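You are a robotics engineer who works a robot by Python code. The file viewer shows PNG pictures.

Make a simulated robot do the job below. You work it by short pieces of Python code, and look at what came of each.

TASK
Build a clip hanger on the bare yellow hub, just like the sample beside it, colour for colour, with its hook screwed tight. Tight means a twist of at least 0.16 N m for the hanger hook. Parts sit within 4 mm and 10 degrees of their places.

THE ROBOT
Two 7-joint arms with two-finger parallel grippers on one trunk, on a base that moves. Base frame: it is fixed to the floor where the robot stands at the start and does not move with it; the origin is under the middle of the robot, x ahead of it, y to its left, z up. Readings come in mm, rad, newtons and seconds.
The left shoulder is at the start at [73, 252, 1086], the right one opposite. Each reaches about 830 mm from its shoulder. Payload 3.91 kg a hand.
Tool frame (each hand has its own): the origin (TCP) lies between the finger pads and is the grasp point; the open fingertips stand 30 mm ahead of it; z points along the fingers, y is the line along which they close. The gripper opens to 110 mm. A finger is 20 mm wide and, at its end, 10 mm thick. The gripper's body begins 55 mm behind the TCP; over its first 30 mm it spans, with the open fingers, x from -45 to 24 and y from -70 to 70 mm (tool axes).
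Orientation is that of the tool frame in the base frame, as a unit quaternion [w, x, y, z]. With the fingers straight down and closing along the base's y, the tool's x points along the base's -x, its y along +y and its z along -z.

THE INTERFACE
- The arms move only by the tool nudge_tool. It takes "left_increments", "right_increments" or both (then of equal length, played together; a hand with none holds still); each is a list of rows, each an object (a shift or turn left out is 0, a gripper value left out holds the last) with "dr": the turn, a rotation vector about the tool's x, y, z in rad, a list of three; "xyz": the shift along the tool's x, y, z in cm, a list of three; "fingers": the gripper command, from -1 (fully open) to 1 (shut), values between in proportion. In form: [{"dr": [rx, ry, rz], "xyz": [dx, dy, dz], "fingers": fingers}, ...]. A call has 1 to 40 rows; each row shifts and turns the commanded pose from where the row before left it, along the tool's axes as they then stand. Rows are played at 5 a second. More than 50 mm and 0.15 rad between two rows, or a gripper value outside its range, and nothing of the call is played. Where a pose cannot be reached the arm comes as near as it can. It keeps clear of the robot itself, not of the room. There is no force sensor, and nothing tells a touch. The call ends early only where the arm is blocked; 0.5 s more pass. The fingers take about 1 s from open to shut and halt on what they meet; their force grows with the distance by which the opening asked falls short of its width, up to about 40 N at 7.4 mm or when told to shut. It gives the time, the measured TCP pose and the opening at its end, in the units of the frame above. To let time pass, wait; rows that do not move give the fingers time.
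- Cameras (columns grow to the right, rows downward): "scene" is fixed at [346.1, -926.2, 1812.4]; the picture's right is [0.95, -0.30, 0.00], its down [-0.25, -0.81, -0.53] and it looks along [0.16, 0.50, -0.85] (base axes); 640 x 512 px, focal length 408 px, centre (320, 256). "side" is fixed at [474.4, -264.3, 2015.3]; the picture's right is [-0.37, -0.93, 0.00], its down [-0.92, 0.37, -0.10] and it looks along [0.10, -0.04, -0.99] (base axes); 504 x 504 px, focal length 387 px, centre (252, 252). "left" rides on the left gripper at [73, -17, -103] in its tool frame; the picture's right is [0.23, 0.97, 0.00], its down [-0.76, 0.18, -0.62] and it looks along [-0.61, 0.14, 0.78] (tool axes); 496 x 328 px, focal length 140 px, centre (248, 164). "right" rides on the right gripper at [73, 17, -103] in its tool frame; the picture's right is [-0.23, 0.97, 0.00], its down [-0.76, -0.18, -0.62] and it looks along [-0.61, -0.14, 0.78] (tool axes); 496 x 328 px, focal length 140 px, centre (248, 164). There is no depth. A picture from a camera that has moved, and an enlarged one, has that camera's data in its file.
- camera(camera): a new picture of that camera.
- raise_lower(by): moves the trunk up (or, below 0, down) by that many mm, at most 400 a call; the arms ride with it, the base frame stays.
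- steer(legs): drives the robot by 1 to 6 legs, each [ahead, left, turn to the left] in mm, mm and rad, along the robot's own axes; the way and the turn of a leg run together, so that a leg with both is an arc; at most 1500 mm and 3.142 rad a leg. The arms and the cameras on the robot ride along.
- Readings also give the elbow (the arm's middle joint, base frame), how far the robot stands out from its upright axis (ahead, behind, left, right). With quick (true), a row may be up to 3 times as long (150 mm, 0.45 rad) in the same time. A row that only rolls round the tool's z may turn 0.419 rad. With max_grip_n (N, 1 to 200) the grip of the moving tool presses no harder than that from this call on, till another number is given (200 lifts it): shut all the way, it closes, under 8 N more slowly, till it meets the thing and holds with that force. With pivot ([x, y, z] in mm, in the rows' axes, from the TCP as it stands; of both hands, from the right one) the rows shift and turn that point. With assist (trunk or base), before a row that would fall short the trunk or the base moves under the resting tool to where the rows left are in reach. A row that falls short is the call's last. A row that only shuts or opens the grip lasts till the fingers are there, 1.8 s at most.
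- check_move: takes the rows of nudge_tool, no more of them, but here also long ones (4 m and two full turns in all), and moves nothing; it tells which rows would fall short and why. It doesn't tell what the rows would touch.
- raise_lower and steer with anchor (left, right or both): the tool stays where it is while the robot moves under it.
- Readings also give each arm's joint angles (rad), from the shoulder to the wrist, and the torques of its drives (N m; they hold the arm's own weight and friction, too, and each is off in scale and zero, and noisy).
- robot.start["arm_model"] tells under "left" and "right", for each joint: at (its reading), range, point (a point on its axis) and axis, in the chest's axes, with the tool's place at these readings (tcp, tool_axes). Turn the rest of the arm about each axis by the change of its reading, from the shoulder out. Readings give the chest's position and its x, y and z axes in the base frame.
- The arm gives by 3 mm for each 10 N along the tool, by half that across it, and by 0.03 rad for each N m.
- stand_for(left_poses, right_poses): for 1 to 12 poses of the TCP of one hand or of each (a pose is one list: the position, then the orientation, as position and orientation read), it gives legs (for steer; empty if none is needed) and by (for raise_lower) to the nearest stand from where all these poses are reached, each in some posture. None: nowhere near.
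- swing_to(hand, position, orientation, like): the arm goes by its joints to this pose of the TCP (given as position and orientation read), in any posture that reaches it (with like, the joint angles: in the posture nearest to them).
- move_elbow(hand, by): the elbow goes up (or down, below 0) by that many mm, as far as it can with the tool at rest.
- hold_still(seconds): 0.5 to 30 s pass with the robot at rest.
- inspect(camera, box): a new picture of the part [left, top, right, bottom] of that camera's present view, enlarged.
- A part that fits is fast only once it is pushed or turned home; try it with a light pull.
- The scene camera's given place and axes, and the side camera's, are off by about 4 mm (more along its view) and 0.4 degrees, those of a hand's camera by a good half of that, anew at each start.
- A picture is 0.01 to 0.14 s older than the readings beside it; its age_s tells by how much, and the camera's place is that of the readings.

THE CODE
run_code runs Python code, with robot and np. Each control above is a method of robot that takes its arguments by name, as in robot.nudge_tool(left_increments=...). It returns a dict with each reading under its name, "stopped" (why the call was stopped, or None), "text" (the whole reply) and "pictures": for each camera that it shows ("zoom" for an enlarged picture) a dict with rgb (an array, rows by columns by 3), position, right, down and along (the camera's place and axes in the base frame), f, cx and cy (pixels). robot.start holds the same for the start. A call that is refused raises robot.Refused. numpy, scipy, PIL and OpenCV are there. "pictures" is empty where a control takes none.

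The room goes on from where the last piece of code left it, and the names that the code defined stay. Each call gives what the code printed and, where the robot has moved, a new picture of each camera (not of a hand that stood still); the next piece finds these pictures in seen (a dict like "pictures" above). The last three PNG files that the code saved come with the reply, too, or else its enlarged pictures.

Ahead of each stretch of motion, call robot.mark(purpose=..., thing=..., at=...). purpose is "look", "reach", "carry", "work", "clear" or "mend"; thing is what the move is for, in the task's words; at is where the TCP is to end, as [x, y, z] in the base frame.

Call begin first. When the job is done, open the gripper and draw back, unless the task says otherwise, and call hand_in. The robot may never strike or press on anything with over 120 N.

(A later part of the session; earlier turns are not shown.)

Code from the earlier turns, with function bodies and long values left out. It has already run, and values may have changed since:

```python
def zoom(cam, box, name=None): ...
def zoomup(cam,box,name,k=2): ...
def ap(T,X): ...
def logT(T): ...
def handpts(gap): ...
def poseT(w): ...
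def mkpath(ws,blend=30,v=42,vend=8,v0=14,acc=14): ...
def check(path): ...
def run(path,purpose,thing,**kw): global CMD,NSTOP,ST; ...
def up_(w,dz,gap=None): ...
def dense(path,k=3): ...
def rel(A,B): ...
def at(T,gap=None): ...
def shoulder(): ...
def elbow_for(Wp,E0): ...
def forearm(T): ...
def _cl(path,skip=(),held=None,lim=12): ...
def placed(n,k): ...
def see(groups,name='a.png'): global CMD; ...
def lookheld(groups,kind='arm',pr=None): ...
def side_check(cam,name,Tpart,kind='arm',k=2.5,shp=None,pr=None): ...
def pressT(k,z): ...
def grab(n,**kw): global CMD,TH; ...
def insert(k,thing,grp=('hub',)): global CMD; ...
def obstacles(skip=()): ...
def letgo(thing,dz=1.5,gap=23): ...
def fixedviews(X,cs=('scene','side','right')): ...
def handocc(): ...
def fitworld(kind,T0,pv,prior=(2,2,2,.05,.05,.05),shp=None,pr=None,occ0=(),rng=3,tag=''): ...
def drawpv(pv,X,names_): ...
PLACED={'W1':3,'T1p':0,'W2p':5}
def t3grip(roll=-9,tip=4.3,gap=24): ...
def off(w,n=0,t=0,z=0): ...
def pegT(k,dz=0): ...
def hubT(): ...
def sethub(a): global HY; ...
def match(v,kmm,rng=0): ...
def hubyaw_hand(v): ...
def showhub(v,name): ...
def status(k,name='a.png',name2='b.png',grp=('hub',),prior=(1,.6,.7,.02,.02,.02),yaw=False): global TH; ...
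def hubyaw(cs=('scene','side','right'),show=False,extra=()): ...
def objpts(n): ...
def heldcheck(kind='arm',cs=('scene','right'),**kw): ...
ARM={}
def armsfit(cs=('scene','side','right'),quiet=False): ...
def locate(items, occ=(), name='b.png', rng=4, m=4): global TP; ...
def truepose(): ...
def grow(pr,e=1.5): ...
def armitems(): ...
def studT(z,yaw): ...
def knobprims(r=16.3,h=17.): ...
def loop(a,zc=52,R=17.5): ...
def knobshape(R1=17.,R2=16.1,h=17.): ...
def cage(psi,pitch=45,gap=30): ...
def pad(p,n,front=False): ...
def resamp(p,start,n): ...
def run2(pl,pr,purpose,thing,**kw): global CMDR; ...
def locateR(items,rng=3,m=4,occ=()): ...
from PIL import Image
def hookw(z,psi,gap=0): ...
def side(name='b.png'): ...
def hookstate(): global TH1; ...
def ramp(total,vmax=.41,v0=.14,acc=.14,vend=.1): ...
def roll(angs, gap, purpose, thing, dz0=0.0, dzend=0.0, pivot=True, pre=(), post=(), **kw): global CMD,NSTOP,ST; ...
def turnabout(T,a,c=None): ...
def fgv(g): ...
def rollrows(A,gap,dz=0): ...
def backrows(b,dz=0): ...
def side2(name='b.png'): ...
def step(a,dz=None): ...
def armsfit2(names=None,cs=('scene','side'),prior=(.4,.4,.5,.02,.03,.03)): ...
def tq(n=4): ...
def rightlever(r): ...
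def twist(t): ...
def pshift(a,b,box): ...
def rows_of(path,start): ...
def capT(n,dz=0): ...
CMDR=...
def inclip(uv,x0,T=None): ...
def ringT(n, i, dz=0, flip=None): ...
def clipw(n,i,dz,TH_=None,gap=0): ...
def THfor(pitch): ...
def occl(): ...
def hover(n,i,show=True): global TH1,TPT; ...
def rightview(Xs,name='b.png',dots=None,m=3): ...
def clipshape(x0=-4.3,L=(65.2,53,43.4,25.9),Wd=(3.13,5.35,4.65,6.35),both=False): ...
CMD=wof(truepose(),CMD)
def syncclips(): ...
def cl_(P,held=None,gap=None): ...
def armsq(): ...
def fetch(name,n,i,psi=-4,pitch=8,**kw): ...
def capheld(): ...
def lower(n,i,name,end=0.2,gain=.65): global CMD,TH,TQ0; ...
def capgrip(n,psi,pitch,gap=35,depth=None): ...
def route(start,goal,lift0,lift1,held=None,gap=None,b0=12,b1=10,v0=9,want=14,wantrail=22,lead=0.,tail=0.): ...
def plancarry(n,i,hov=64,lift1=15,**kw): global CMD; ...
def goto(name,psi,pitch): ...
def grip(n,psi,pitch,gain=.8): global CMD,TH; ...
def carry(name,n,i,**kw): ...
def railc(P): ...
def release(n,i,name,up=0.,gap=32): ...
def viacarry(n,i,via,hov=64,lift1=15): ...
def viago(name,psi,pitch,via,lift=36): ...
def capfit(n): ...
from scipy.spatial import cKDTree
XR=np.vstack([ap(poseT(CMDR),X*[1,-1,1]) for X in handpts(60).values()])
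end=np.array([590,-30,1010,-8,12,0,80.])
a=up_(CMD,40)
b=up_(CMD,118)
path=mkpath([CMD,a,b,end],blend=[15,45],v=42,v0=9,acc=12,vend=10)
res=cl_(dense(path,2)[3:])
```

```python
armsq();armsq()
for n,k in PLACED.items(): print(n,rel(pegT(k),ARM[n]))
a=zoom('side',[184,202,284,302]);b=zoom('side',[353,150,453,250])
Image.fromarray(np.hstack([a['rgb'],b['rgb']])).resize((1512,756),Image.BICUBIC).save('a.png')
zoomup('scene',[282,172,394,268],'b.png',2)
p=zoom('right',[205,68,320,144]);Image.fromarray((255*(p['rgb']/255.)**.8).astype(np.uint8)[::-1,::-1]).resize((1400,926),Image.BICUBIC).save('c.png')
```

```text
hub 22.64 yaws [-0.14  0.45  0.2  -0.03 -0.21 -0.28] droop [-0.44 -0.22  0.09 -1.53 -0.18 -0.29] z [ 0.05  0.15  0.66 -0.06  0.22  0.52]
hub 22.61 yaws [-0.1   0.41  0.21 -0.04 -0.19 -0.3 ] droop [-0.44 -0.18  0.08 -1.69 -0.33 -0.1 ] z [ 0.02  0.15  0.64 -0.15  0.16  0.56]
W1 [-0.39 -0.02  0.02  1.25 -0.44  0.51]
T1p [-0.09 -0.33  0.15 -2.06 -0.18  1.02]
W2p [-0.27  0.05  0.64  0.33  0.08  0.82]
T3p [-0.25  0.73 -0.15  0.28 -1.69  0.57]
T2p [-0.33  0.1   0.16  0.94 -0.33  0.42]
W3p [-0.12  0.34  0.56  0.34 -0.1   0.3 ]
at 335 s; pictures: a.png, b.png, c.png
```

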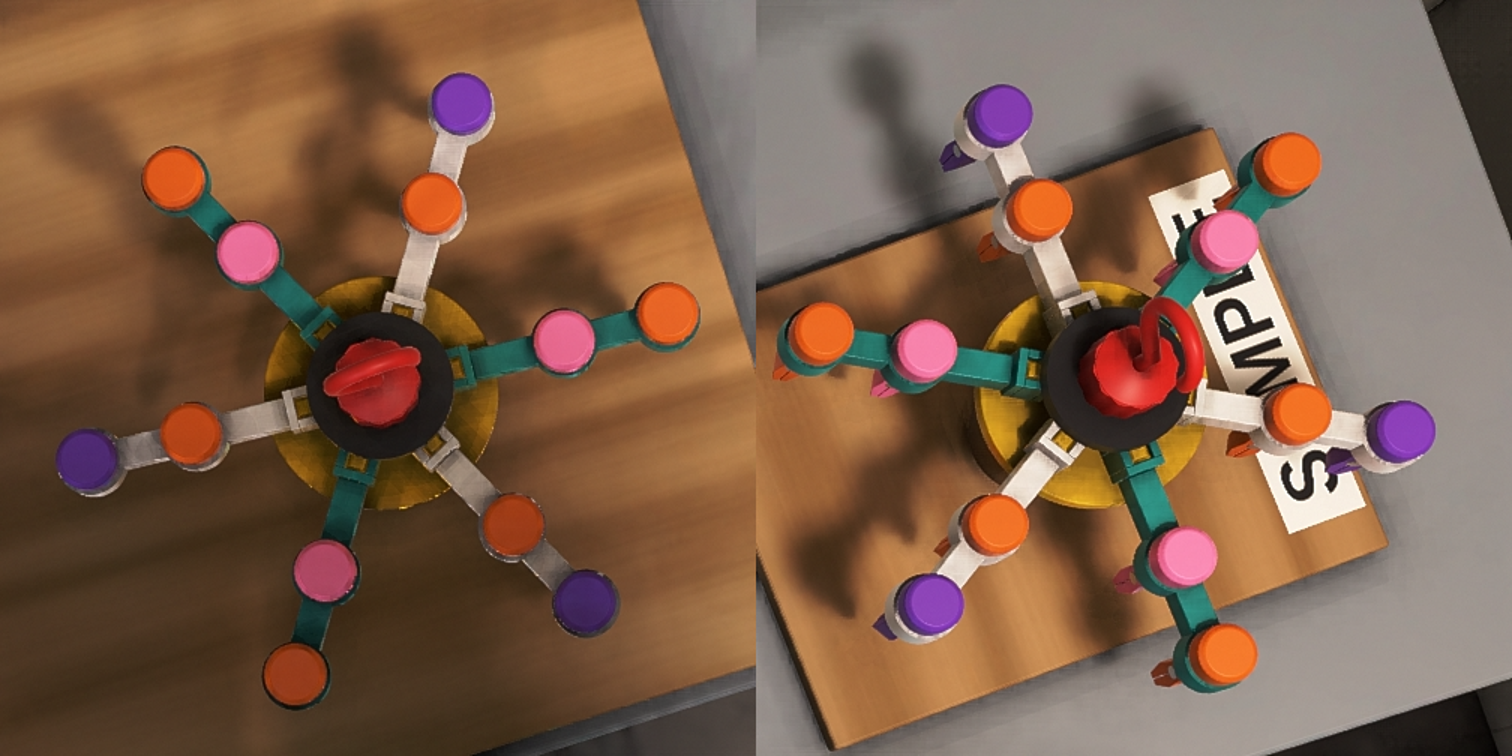

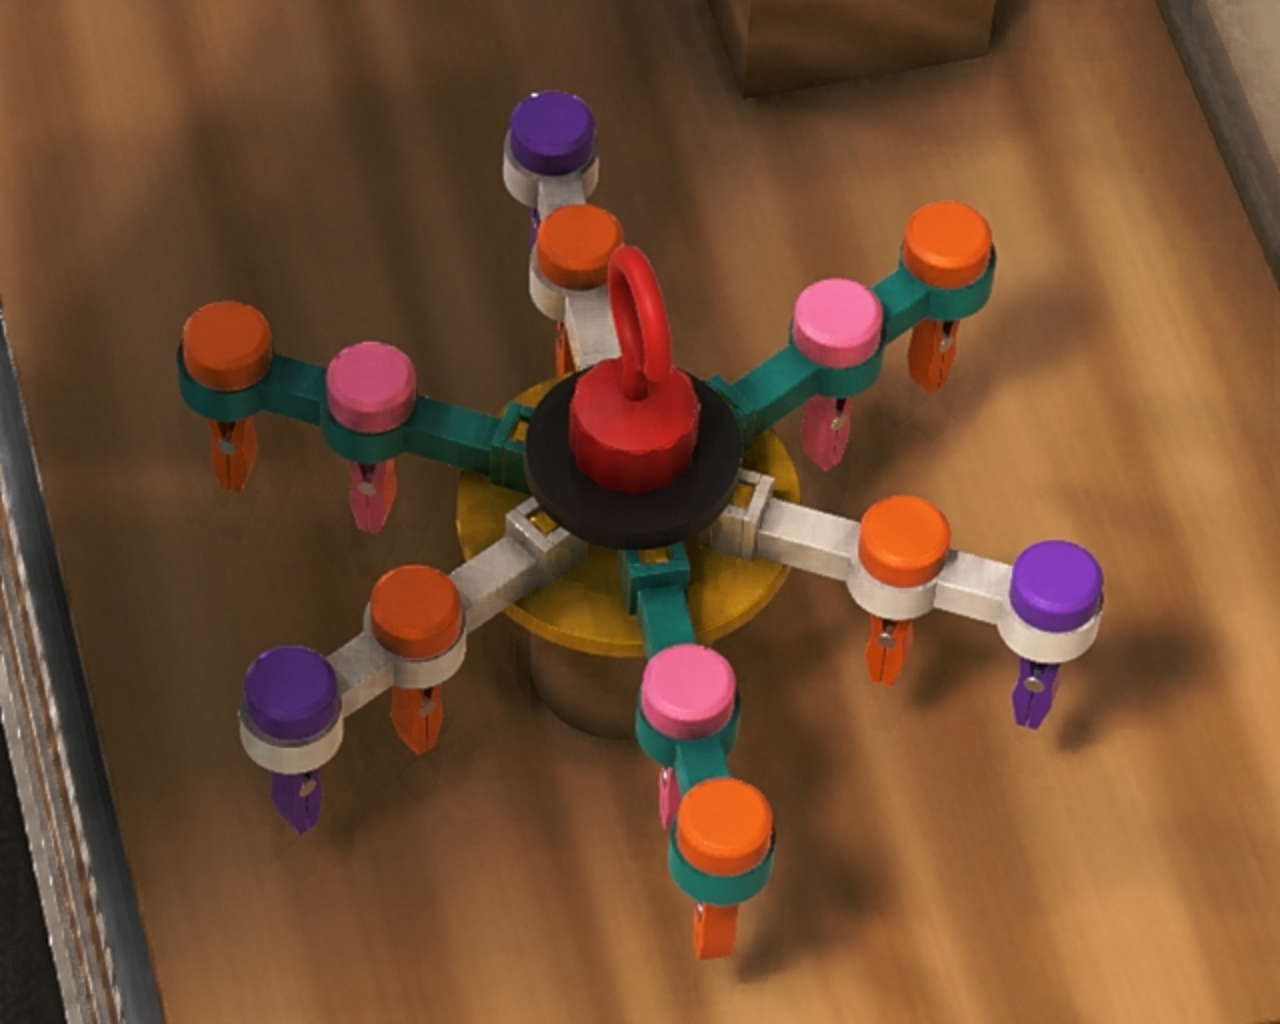

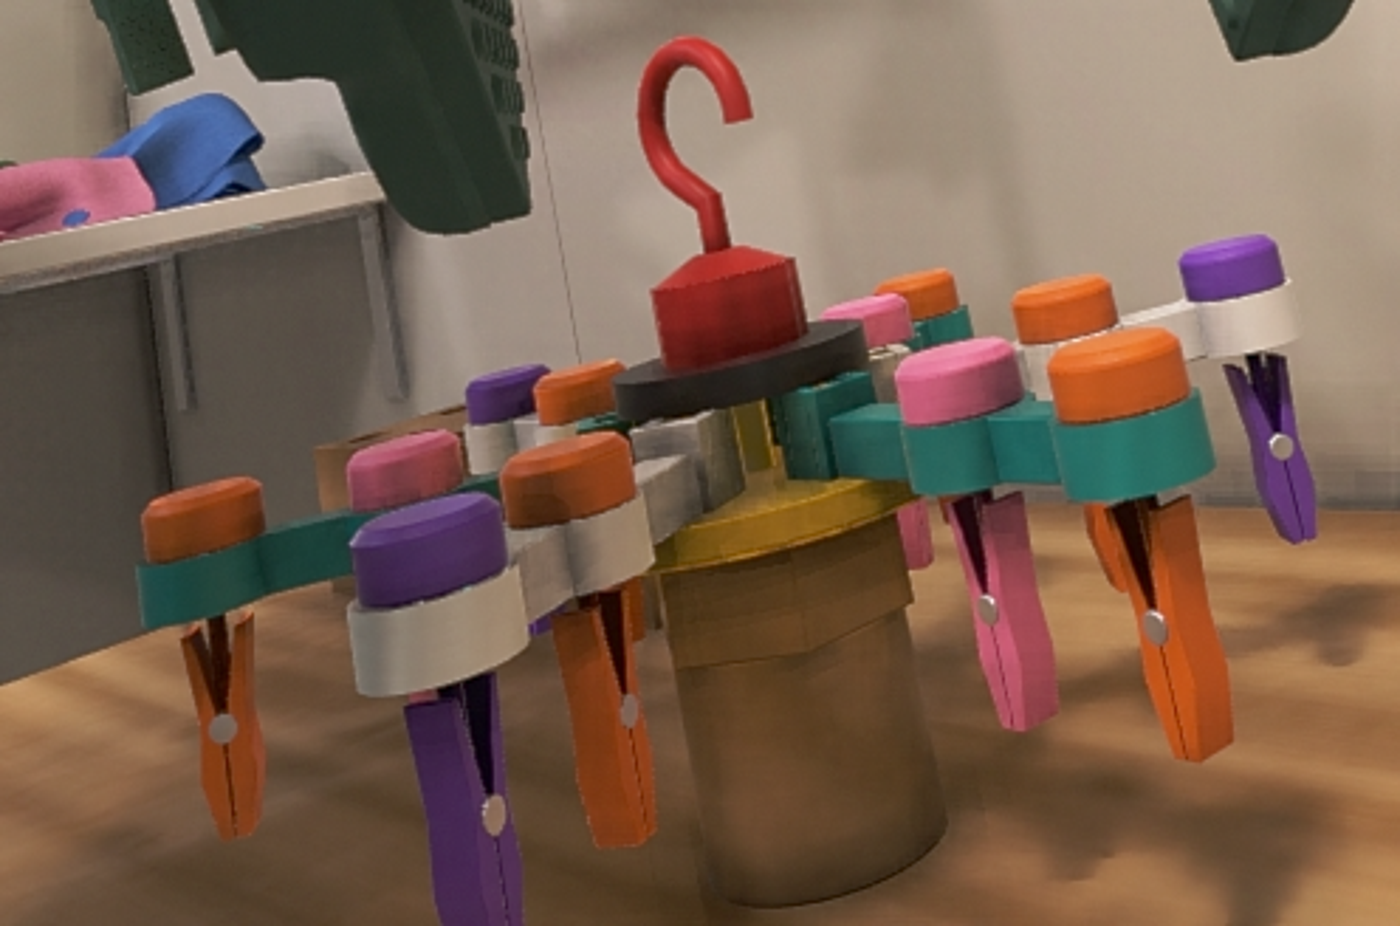

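Request:
hand_in()

```text
Handed in.
```

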